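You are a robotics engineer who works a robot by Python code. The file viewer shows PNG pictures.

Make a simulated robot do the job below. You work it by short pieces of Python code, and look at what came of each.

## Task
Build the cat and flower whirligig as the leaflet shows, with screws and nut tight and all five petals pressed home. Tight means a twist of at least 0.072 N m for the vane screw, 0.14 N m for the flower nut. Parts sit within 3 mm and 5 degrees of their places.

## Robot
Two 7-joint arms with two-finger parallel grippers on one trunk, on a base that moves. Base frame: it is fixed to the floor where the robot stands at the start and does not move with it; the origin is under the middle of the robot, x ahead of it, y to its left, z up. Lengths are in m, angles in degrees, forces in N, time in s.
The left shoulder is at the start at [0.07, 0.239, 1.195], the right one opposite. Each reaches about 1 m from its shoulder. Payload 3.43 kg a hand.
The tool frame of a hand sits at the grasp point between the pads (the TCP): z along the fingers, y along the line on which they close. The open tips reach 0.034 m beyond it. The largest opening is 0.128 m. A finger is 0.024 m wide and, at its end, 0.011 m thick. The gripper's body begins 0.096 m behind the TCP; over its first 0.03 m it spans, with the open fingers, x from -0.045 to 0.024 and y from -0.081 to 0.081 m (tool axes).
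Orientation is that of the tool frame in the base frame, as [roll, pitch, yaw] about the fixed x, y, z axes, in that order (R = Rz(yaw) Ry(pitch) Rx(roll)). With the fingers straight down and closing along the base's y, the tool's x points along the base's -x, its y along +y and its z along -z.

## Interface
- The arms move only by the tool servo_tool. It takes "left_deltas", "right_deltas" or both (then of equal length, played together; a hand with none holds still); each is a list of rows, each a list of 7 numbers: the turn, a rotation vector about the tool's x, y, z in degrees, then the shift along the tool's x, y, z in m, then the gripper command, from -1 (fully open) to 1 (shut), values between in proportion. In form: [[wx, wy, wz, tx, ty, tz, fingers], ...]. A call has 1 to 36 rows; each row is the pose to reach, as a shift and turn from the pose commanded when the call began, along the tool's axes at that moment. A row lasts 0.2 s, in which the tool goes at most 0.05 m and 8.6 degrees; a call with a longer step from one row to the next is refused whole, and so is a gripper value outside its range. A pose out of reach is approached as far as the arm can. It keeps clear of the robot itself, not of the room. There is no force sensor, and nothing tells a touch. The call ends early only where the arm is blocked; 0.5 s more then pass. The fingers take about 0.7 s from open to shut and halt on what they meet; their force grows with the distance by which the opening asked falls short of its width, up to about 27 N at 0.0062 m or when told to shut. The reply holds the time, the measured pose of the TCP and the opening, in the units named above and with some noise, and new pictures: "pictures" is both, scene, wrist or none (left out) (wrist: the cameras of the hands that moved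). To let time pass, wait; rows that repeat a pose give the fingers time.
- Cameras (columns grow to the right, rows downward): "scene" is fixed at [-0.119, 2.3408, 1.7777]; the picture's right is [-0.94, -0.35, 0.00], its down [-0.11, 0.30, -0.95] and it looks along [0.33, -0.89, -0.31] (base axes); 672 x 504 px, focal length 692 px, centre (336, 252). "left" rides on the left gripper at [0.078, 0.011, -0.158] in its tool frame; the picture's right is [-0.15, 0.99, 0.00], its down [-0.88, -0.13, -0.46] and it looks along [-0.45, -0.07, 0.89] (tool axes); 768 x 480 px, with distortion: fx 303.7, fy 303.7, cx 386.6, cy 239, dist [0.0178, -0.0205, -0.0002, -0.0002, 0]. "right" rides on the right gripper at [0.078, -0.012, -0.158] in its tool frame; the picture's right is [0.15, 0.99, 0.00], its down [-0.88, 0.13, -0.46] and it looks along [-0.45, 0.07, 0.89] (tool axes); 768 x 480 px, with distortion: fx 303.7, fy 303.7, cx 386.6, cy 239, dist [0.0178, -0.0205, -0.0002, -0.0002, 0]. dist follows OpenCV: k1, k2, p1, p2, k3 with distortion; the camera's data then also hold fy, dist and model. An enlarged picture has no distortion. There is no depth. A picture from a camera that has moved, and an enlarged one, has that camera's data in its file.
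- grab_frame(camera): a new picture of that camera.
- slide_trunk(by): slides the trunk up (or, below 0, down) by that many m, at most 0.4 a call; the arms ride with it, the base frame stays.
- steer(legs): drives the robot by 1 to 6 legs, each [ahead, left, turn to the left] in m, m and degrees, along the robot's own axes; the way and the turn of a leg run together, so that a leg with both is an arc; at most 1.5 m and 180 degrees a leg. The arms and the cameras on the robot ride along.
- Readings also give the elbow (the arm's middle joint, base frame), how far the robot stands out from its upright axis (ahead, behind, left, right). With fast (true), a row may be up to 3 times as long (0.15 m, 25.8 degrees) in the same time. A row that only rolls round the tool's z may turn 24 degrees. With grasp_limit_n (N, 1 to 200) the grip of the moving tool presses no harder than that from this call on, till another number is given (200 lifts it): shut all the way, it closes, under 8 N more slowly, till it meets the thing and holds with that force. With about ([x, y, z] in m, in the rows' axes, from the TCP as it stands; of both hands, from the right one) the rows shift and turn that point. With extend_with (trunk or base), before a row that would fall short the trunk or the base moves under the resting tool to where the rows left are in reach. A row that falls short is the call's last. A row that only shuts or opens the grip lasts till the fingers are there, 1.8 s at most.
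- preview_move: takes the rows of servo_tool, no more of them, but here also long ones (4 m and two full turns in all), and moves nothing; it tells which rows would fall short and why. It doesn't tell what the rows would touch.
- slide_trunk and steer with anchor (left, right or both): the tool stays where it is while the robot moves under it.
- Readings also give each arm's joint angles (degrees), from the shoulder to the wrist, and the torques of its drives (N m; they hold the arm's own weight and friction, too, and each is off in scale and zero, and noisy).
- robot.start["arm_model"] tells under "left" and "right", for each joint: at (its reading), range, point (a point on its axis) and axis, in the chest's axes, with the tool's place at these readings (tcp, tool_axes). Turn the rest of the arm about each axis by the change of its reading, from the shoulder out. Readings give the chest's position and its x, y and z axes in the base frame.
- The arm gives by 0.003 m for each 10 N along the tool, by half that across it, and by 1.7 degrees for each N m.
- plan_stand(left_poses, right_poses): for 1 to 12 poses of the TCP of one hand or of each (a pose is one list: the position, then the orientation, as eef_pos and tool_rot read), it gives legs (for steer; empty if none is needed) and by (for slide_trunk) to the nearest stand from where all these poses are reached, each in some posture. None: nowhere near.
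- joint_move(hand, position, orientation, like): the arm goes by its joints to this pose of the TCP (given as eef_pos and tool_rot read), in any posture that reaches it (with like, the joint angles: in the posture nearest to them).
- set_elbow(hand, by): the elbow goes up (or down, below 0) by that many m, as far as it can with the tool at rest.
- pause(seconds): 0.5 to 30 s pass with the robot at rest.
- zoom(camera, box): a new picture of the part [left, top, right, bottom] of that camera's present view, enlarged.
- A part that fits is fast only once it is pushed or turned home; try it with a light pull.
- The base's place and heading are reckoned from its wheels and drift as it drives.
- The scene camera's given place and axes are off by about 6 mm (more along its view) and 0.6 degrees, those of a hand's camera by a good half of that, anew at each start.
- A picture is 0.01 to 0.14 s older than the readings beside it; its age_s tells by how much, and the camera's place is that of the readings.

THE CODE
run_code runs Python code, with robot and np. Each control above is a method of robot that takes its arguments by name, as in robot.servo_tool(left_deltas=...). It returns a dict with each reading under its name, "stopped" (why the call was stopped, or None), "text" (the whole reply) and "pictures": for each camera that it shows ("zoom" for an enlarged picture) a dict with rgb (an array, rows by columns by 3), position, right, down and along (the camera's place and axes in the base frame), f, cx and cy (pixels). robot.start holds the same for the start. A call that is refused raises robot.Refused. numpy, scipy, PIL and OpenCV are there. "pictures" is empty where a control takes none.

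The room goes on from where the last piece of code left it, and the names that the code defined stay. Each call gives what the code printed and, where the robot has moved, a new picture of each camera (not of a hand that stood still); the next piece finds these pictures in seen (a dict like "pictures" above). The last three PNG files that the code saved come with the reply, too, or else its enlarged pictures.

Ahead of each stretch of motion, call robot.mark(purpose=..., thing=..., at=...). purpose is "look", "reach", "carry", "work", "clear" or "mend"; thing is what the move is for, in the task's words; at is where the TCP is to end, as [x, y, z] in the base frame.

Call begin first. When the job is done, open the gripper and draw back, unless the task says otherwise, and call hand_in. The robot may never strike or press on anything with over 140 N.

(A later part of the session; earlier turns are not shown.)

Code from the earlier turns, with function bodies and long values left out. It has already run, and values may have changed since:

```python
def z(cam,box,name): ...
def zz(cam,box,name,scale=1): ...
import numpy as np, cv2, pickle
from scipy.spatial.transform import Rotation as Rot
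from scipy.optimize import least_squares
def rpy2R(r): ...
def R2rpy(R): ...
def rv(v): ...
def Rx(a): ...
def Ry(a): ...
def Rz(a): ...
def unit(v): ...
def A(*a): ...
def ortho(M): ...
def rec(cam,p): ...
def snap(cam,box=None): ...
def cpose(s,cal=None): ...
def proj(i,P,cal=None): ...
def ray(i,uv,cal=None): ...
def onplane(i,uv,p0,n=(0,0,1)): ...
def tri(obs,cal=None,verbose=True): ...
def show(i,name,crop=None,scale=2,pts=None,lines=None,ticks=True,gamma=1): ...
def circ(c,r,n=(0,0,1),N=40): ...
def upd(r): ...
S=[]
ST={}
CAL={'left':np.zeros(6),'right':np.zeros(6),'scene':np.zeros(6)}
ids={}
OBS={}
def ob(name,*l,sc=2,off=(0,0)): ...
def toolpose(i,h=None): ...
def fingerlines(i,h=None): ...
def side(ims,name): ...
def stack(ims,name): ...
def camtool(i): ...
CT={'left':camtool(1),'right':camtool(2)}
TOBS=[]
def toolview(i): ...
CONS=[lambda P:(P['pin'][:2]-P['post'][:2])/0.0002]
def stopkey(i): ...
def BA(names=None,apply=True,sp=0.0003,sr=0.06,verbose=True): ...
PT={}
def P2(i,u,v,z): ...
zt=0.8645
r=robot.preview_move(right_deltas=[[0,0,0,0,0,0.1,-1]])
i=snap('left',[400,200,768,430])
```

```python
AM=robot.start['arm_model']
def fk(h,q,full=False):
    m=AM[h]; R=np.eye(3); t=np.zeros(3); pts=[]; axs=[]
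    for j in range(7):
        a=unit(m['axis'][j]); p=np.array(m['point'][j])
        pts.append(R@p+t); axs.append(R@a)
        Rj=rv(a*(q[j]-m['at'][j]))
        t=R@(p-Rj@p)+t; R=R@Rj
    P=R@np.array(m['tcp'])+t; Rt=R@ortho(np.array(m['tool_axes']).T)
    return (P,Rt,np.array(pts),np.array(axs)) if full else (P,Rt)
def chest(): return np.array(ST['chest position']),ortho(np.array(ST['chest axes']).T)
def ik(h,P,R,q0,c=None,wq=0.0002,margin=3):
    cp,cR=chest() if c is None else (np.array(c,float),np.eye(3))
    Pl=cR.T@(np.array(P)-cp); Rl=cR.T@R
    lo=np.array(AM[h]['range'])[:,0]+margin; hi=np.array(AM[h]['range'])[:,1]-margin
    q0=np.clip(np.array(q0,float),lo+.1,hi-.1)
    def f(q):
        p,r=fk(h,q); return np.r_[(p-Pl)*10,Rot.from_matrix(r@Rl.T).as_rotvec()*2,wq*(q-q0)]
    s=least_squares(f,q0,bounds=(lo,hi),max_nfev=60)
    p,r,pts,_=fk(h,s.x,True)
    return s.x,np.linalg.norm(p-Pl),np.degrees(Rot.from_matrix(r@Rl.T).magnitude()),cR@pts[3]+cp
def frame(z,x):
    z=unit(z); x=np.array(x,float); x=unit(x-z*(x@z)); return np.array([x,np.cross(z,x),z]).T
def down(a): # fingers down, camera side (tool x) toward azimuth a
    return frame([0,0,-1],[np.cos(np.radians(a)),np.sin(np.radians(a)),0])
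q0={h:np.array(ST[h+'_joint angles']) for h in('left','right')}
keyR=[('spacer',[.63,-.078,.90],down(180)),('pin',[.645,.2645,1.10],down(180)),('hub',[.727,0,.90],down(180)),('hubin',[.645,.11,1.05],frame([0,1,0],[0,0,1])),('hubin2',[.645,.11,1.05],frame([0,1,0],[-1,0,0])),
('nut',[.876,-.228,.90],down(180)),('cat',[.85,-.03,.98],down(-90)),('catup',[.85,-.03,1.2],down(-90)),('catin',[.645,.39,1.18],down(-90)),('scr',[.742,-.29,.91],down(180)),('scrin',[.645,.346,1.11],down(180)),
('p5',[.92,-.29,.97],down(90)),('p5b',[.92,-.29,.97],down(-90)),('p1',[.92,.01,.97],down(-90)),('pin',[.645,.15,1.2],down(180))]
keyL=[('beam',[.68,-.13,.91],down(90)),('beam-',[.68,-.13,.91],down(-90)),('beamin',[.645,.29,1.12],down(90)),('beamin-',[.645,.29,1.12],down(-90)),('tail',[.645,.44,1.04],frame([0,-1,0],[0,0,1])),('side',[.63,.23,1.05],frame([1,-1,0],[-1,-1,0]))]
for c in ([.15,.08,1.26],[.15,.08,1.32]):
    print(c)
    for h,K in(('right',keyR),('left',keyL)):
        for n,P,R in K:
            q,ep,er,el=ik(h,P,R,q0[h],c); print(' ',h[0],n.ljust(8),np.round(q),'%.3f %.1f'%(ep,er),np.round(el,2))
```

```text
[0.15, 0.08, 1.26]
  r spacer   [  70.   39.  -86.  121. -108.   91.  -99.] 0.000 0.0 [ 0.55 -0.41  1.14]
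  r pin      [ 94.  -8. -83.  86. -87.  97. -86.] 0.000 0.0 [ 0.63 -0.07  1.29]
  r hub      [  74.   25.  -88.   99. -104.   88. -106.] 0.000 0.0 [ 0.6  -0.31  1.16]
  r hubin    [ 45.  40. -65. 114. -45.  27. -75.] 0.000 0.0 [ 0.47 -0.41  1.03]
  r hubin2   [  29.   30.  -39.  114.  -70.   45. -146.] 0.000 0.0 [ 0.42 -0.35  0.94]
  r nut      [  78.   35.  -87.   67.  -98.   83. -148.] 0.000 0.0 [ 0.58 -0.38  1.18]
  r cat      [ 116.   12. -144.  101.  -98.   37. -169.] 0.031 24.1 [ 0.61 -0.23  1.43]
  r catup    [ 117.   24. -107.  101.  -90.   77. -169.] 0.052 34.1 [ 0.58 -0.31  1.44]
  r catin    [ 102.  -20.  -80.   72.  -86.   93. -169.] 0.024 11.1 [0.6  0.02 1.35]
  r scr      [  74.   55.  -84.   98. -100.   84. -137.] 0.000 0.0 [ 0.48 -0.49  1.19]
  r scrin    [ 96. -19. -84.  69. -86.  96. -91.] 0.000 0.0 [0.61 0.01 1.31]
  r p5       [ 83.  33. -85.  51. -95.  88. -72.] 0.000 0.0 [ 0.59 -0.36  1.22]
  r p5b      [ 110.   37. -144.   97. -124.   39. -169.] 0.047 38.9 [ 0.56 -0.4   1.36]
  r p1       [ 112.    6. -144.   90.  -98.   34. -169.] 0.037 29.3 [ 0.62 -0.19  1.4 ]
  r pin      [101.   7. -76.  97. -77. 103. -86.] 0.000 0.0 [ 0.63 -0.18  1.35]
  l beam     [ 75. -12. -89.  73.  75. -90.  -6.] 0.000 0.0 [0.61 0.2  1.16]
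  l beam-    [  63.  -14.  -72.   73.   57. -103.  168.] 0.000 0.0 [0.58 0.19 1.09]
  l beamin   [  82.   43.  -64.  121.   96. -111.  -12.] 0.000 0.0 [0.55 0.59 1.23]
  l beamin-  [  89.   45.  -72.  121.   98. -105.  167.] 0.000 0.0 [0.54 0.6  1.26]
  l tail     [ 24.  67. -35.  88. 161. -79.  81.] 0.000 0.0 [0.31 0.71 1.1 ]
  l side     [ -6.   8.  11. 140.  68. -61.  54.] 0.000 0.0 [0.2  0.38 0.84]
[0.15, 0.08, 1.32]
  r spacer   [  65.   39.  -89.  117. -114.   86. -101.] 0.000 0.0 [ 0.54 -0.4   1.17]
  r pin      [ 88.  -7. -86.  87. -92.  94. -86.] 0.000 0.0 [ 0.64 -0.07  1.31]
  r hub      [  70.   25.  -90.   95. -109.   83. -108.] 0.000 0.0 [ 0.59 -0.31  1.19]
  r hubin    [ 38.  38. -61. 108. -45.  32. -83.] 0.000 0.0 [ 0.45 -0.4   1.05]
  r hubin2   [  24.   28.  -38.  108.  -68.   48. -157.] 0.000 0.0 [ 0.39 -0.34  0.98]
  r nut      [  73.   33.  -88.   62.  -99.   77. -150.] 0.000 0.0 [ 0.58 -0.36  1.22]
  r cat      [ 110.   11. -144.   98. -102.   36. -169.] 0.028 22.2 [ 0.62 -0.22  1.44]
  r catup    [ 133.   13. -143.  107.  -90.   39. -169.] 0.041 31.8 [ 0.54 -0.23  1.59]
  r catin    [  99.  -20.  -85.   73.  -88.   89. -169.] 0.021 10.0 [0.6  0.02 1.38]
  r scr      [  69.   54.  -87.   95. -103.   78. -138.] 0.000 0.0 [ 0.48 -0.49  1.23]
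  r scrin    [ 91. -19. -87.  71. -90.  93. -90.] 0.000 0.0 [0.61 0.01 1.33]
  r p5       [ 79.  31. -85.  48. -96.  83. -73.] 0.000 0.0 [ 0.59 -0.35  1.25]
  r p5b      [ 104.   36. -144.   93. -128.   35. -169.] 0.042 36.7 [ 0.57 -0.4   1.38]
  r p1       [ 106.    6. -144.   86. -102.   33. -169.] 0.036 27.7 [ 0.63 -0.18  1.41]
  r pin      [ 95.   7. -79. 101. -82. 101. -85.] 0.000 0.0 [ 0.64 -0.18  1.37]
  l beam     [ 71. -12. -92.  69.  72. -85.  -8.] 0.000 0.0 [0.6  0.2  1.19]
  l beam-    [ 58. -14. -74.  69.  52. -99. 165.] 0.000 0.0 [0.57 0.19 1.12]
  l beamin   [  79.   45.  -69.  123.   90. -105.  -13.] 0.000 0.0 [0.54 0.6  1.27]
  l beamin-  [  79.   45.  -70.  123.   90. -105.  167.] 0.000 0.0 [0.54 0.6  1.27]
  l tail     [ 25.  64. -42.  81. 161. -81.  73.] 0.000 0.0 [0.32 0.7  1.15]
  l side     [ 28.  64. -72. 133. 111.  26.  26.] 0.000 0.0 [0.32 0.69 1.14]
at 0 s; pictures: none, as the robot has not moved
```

```python
lib1=r'''
CMD={}; GR={'left':-1.0,'right':-1.0}; LOG=[]
def meas(h): return np.array(ST[h+'_eef_pos'],float),rpy2R(ST[h+'_tool_rot'])
def resync(hs=('left','right')):
    for h in hs: CMD[h]=meas(h)
def g4(w): return float(np.clip(1-2*w/0.128,-1,1))
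def rang(R1,R2): return np.degrees(Rot.from_matrix(R1.T@R2).magnitude())
def plan(h,wps,v=0.04,w=7.5,sm=3,start=None,hold=0):
    """wps: dicts p,R,g, optional v (m per row), w (deg per row), n (min rows). Corners rounded over sm rows."""
    p,R=CMD[h] if start is None else start[:2]; g=GR[h] if start is None else start[2]
    K=10; P=[p]; Q=[R]; G=[g]
    for d in wps:
        p2=np.array(d.get('p',p),float); R2=d.get('R',R); g2=d.get('g',g)
        dr=Rot.from_matrix(R.T@R2).as_rotvec() if 'roll' not in d else np.radians(A(0,0,d['roll']))
        if 'roll' in d: R2=R@Rz(d['roll'])
        n=max(np.linalg.norm(p2-p)/d.get('v',v),np.degrees(np.linalg.norm(dr))/d.get('w',w),d.get('n',0),0.1)
        m=int(np.ceil(n*K))
        for s in np.arange(1,m+1)/m:
            P.append(p+(p2-p)*s); Q.append(R@Rot.from_rotvec(dr*s).as_matrix()); G.append(g+(g2-g)*s)
        p,R,g=p2,R2,g2
    W=max(1,int(sm*K)); P=np.array([P[0]]*(W-1)+P+[P[-1]]*(W+K)); Q=np.array([Q[0]]*(W-1)+Q+[Q[-1]]*(W+K)); G=np.array([G[0]]*(W-1)+G+[G[-1]]*(W+K))
    tot=len(P)-(W+K)-1; n=int(np.ceil(tot/K)); out=[]
    for k in range(1,n+1):
        a=int(round(k*tot/n)); out.append((P[a:a+W].mean(0),ortho(Q[a:a+W].mean(0)),float(G[a:a+W].mean())))
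    return out+[out[-1]]*hold
def rows(h,pl):
    p0,R0=CMD[h]
    return [[*map(float,np.degrees(Rot.from_matrix(R0.T@R).as_rotvec())),*map(float,R0.T@(p-p0)),float(np.clip(g,-1,1))] for p,R,g in pl]
def report(hs=('left','right')):
    for h in hs:
        p,R=meas(h); pc,Rc=CMD[h]
        print(h[0].upper(),p,'err mm',np.round((p-pc)*1000,1),'deg',np.round(np.degrees(Rot.from_matrix(R@Rc.T).as_rotvec()),2),'gap',ST[h+'_finger_gap'],'\n   q',ST[h+'_joint angles'],'tau',ST[h+'_joint torques'])
def run(left=None,right=None,quiet=False,**kw):
    pls={h:list(pl) for h,pl in(('left',left),('right',right)) if pl}
    n=max(len(p) for p in pls.values())
    for h in pls: pls[h]+= [pls[h][-1]]*(n-len(pls[h]))
    for a in range(0,n,36):
        args={h+'_deltas':rows(h,pls[h][a:a+36]) for h in pls}
        r=robot.servo_tool(pictures='none',**args,**kw); upd(r)
        for h in pls:
            p,R,g=pls[h][min(a+36,n)-1]; CMD[h]=(p,R); GR[h]=g
        LOG.append(({k:v for k,v in ST.items()},{h:CMD[h] for h in CMD}))
        if r['stopped']:
            print('STOPPED',r['stopped']); print(r['text']); break
    if not quiet: print('t',ST['t'],'rows',n,'chest',ST['chest position']); report(list(pls))
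    return r
def pre(left=None,right=None):
    pls={h:list(pl) for h,pl in(('left',left),('right',right)) if pl}
    n=max(len(p) for p in pls.values())
    idx=np.unique(np.round(np.linspace(0,n-1,min(n,36))).astype(int))
    for h in pls: pls[h]+= [pls[h][-1]]*(n-len(pls[h]))
    print(n,'rows:',robot.preview_move(**{h+'_deltas':rows(h,[pls[h][i] for i in idx]) for h in pls})['text'])
def sim(h,pl,every=4):
    q=np.array(ST[h+'_joint angles'],float)
    for k,(p,R,g) in enumerate(pl):
        q,ep,er,el=ik(h,p,R,q,margin=0.5)
        if k%every==0 or k==len(pl)-1: print(k,np.round(p,3),np.round(q),'%.3f %.1f'%(ep,er),np.round(el,2))
def mark(purpose,thing,at): robot.mark(purpose=purpose,thing=thing,at=[round(float(x),4) for x in at])
def zat(cam,P,k=6):
    """enlarge round a world point"""
    i=snap(cam); u,v=proj(i,np.array(P,float)); W,H=(672,504) if cam=='scene' else (768,480)
    w,hh=W/k,H/k; l=min(max(u-w/2,0),W-w); t=min(max(v-hh/2,0),H-hh); S.pop()
    return snap(cam,[l,t,l+w,t+hh])
'''
exec(lib1)
mark('reach','spacer',[.63,-.078,.90])
r=robot.slide_trunk(by=0.10,anchor='both'); upd(r); print(r['text'])
r=robot.steer(legs=[[0.145,0.10,0]]); upd(r); print(r['text'])
resync()
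```

```text
t: 2.2
left_eef_pos: [0.6535, 0.2283, 1.1302]
left_tool_rot: [-179.9, -0.1, -179.9]
left_finger_gap: 0.1279
left_joint angles: [84.1, 36.2, -68.4, 91.6, 85.4, -108.1, 53.8]
left_joint torques: [26.23, -0.52, 7.67, 1.65, 0.16, 0.03, 0.18]
left_elbow: [0.4321, 0.4688, 1.2662]
right_eef_pos: [0.4625, -0.2418, 1.1925]
right_tool_rot: [-180.0, -0.1, 180.0]
right_finger_gap: 0.128
right_joint angles: [92.2, 49.8, -67.5, 126.3, -74.0, 108.4, -100.6]
right_joint torques: [22.17, -0.68, 7.25, -1.96, 0.26, 0.48, 0.12]
right_elbow: [0.3691, -0.5481, 1.3157]
trunk travel left (down, up): [-0.775, 0.165]
robot x, y, heading: [-0.0002, -0.0006, -0.1]
stands out: [0.71, 0.299, 0.552, 0.627]
chest position: [0.0063, -0.0008, 1.2917]
chest axes: [[1.0, 0.0, -0.0043], [0.0, 1.0, 0.0002], [0.0043, -0.0002, 1.0]]
t: 4.6
left_eef_pos: [0.7963, 0.3305, 1.1296]
left_tool_rot: [180.0, -0.1, -179.8]
left_finger_gap: 0.1279
left_joint angles: [84.1, 36.2, -68.4, 91.6, 85.4, -108.1, 53.8]
left_joint torques: [26.61, -0.54, 6.34, 1.06, -0.08, 0.16, 0.14]
left_elbow: [0.5779, 0.5682, 1.2644]
right_eef_pos: [0.6048, -0.1409, 1.1927]
right_tool_rot: [-180.0, -0.1, -179.9]
right_finger_gap: 0.128
right_joint angles: [92.3, 49.9, -67.4, 126.4, -74.0, 108.4, -100.5]
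right_joint torques: [21.33, -1.62, 7.37, -2.23, 0.05, 0.42, -0.03]
right_elbow: [0.5135, -0.4428, 1.3151]
trunk travel left (down, up): [-0.772, 0.168]
robot x, y, heading: [0.1455, 0.1034, -0.1]
stands out: [0.709, 0.299, 0.551, 0.627]
chest position: [0.1477, 0.1009, 1.2909]
chest axes: [[1.0, 0.0016, -0.0037], [-0.0016, 1.0, 0.0005], [0.0037, -0.0005, 1.0]]
at 5 s; pictures: scene, right, left
```

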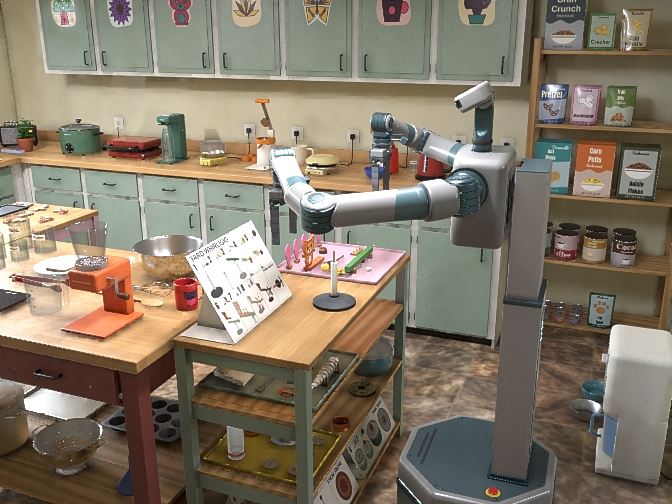

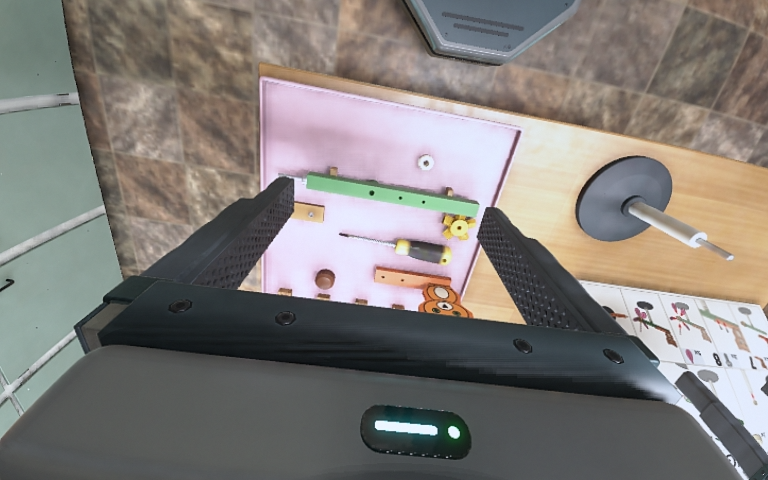

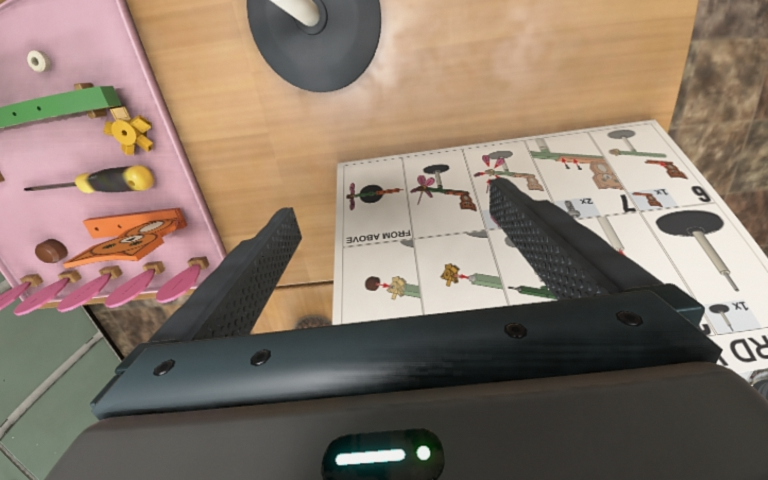

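```python
def showrot(i,name):
    show(i,None,ticks=False).rotate(180).save(name)
i=snap('left',[335,150,485,244]); showrot(i,'a.png')
i=snap('left',[345,240,485,327]); showrot(i,'b.png')
i=snap('left',[520,120,690,226]); showrot(i,'c.png')
print(camtool(i)); j=snap('right'); print(camtool(j))
```

```text
(array([ 0.0778,  0.0119, -0.1597]), array([[-0.1466, -0.8801, -0.4516],
       [ 0.9892, -0.131 , -0.0658],
       [-0.0012, -0.4564,  0.8898]]))
(array([ 0.0783, -0.012 , -0.1584]), array([[ 0.1443, -0.8806, -0.4514],
       [ 0.9895,  0.1287,  0.0654],
       [ 0.0005, -0.4561,  0.8899]]))
at 5 s; pictures: a.png, b.png, c.png
```

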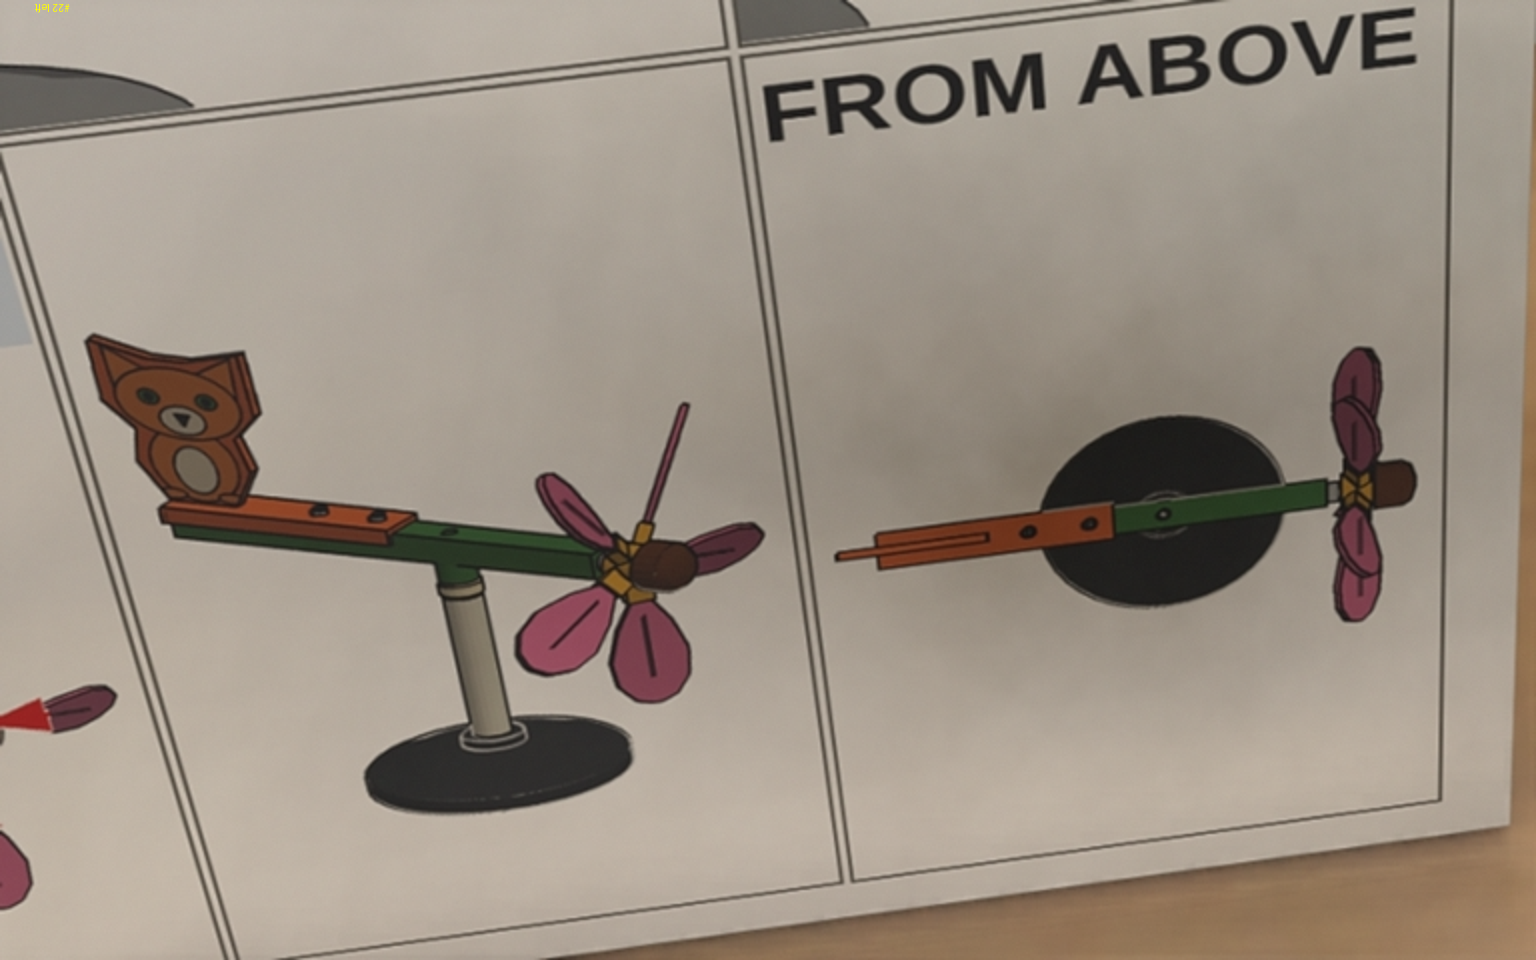

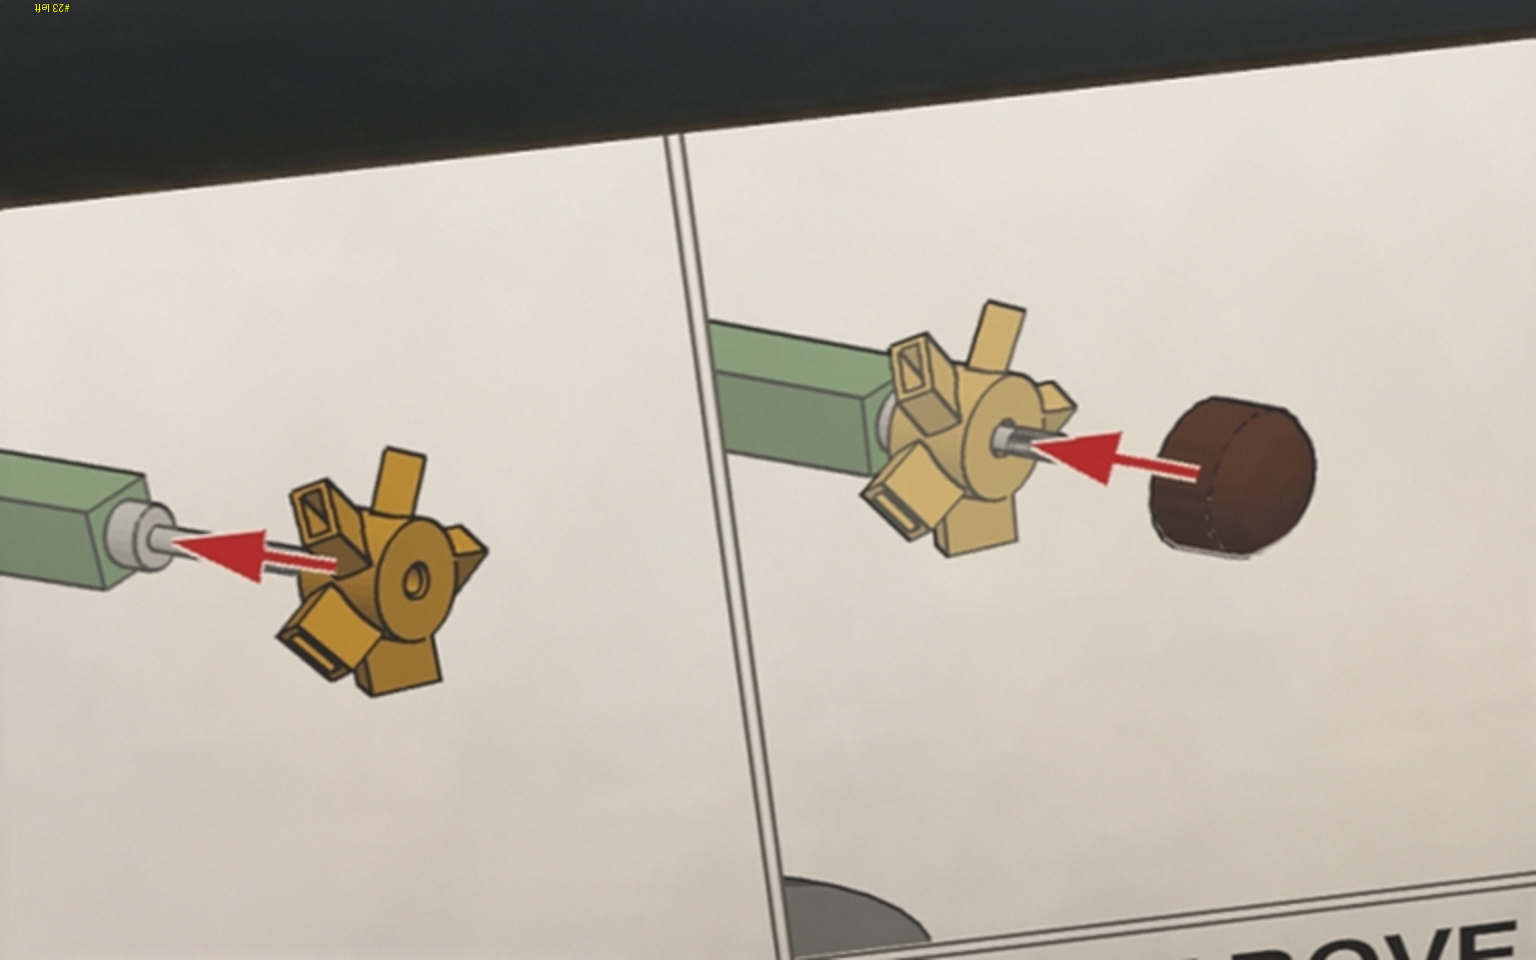

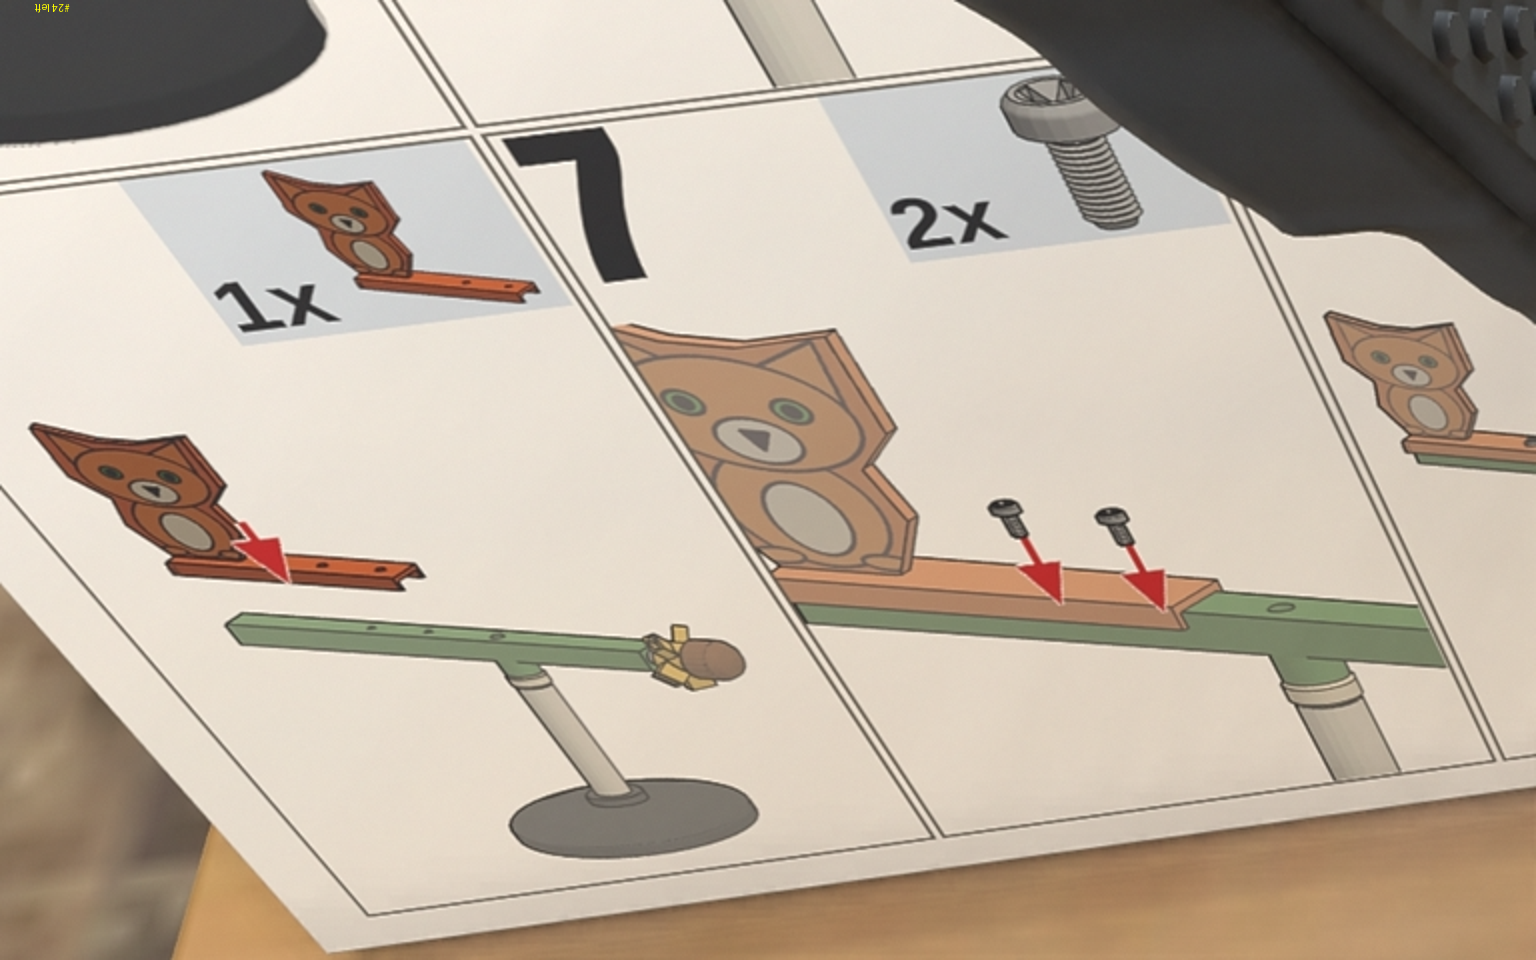

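```python
a=snap('right',[362,148,490,228]); show(a,'a.png')
b=snap('right',[362,232,490,312]); show(b,'b.png')
c=snap('right',[610,190,738,270]); show(c,'c.png')
d=snap('right',[270,165,398,245]); e=snap('right',[270,222,398,302])
f=snap('left',[5,45,165,160]); g=snap('left',[5,155,205,255]); h=snap('left',[0,225,215,325])
print(a,b,c,d,e,f,g,h)
```

```text
26 27 28 29 30 31 32 33
at 5 s; pictures: a.png, b.png, c.png
```

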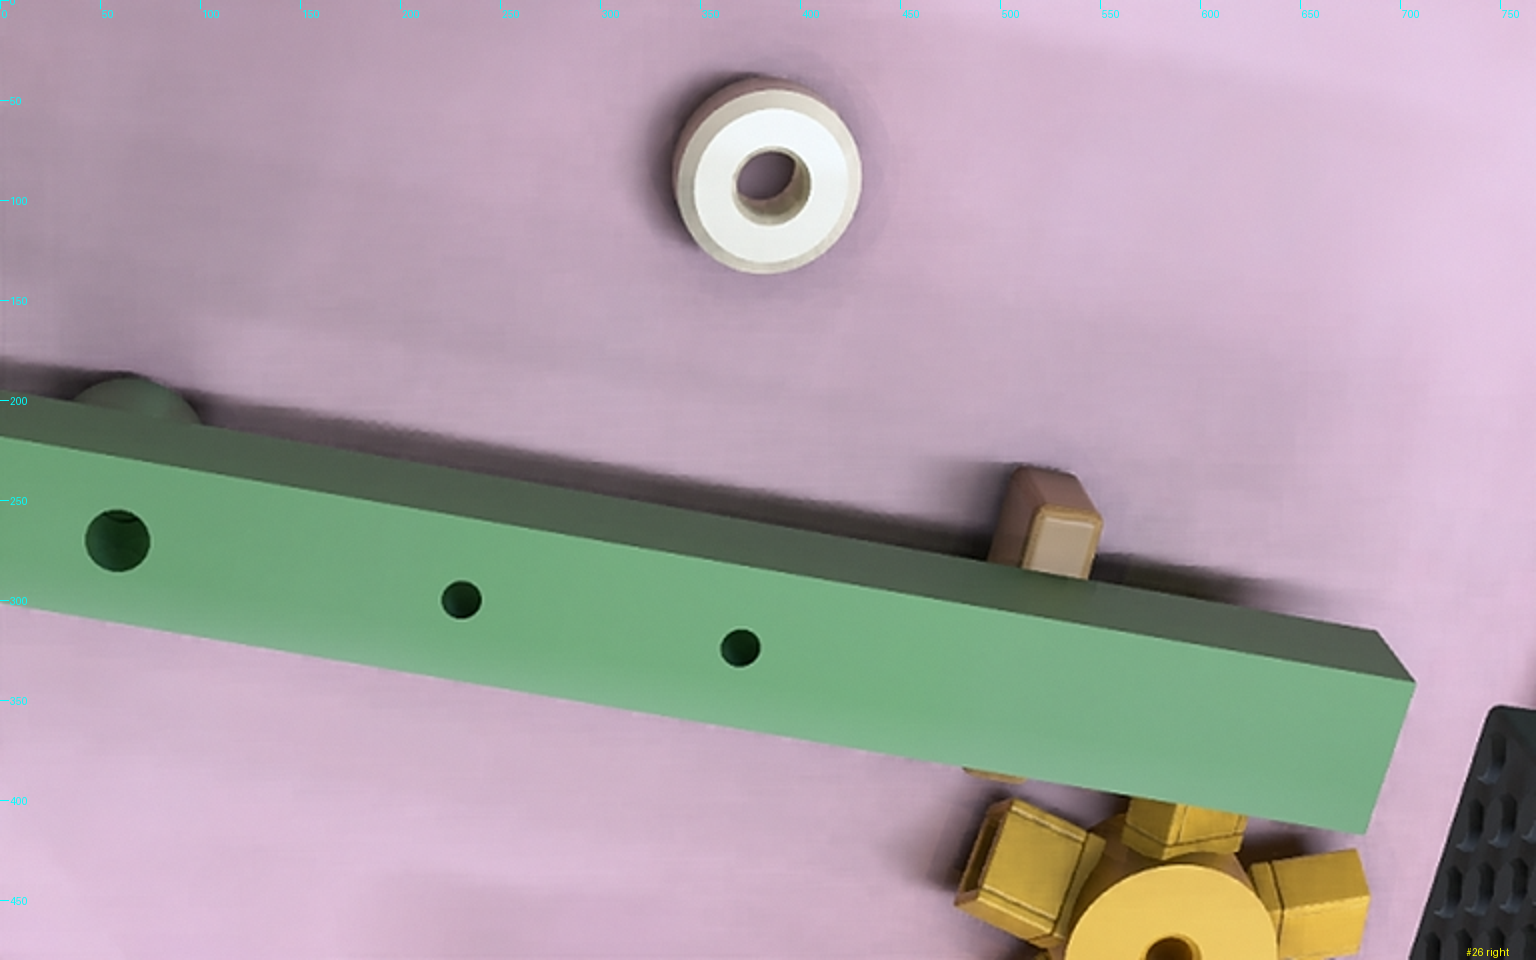

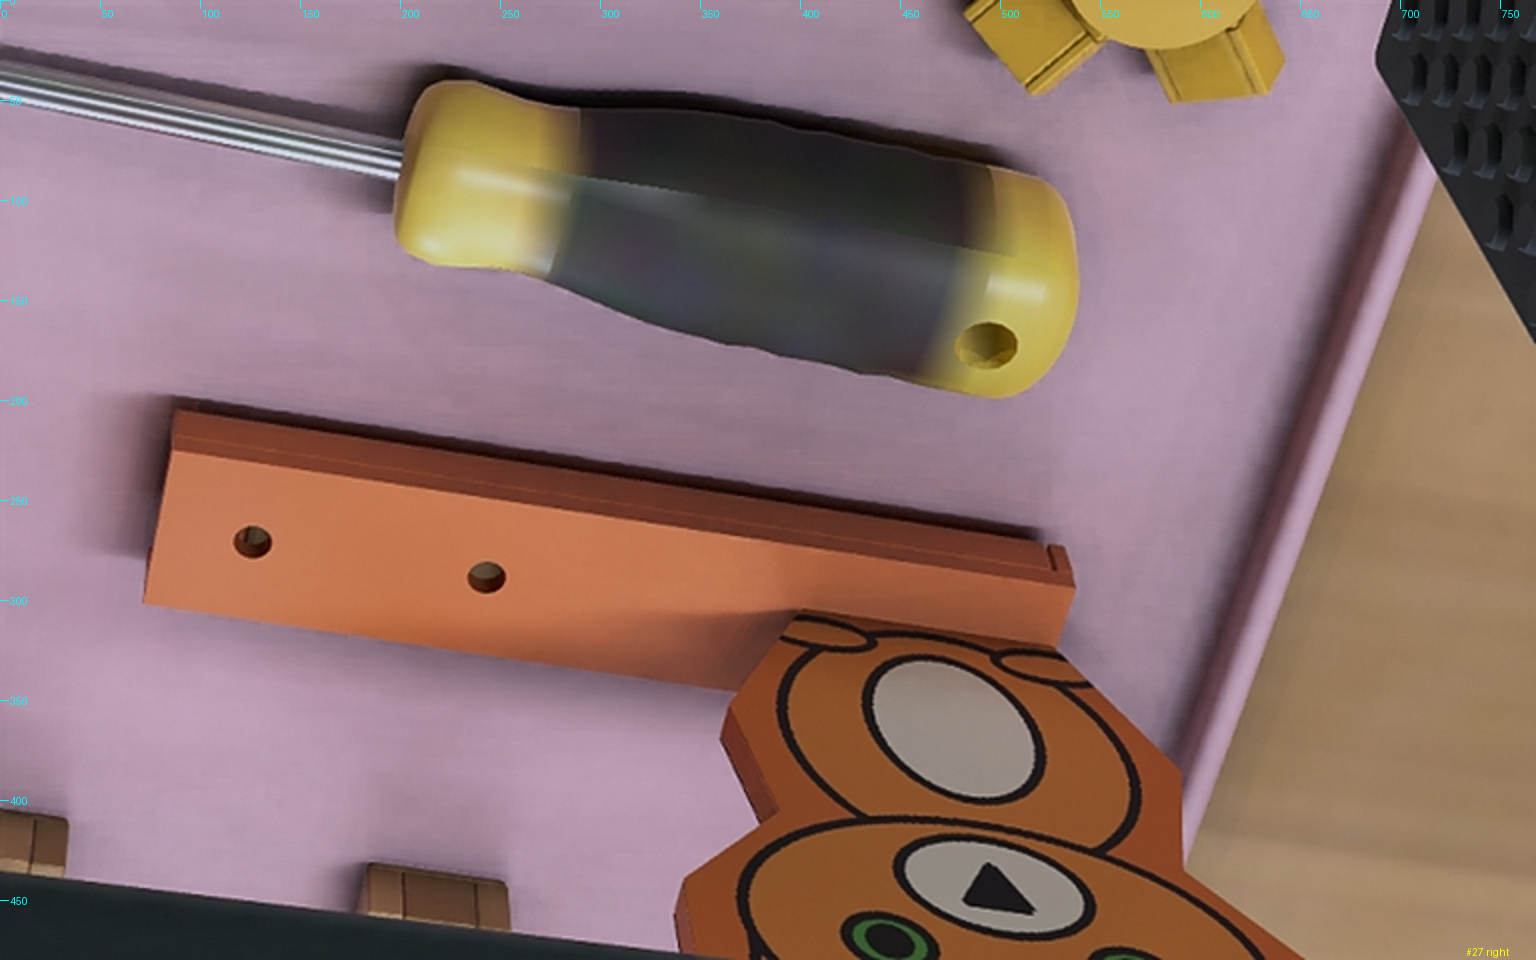

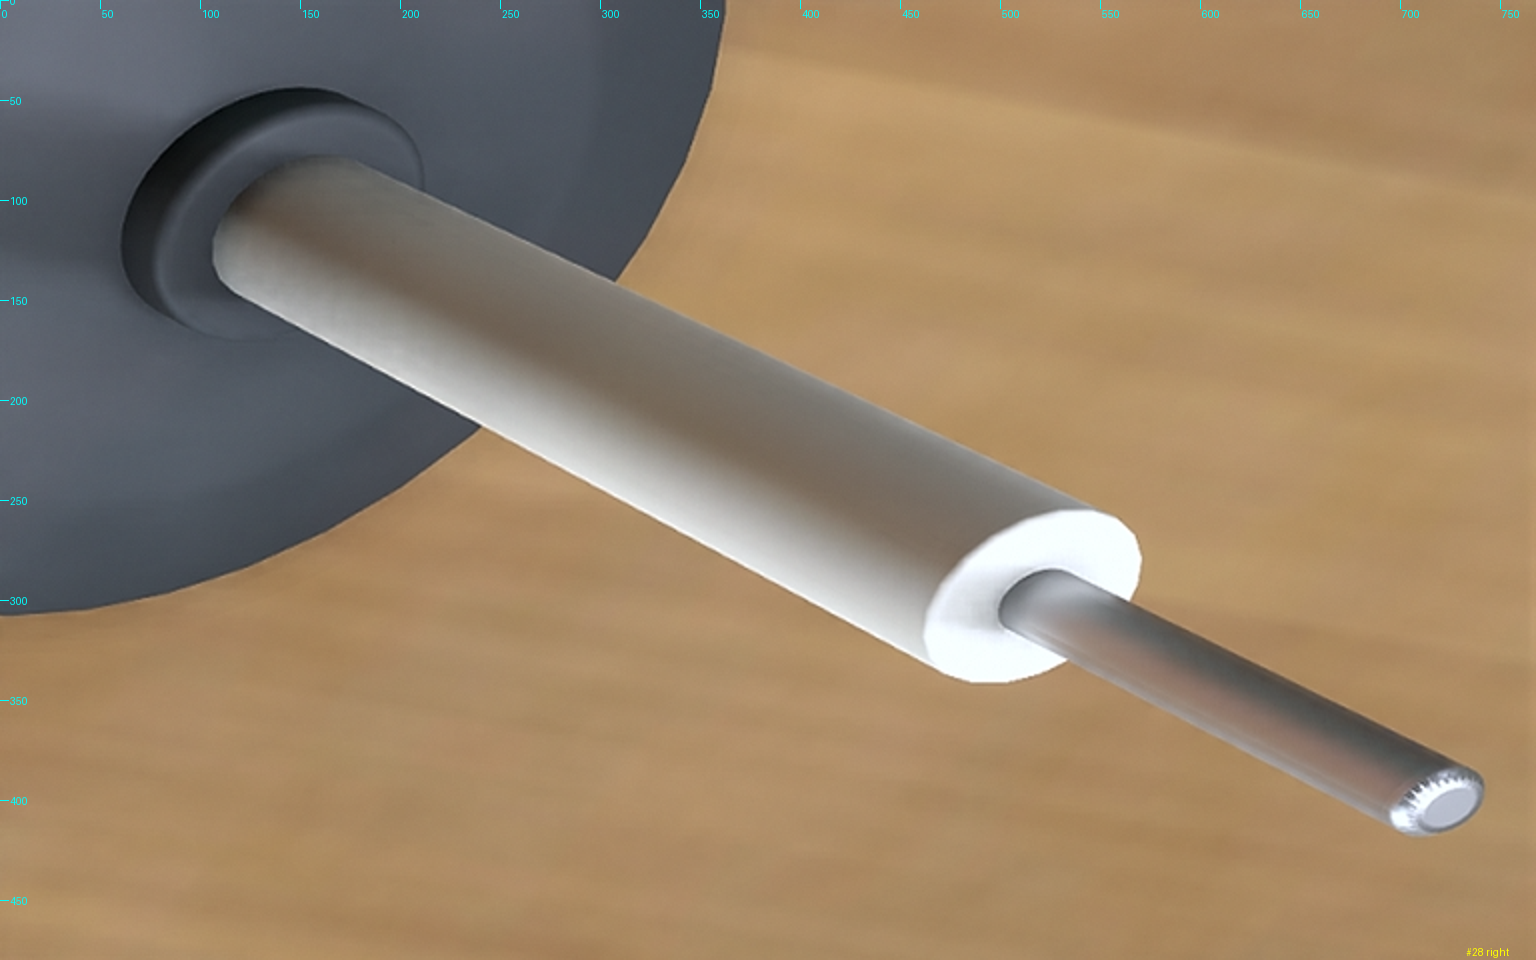

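```python
show(29,'a.png');show(31,'b.png');show(32,'c.png')
```

```text
at 5 s; pictures: a.png, b.png, c.png
```

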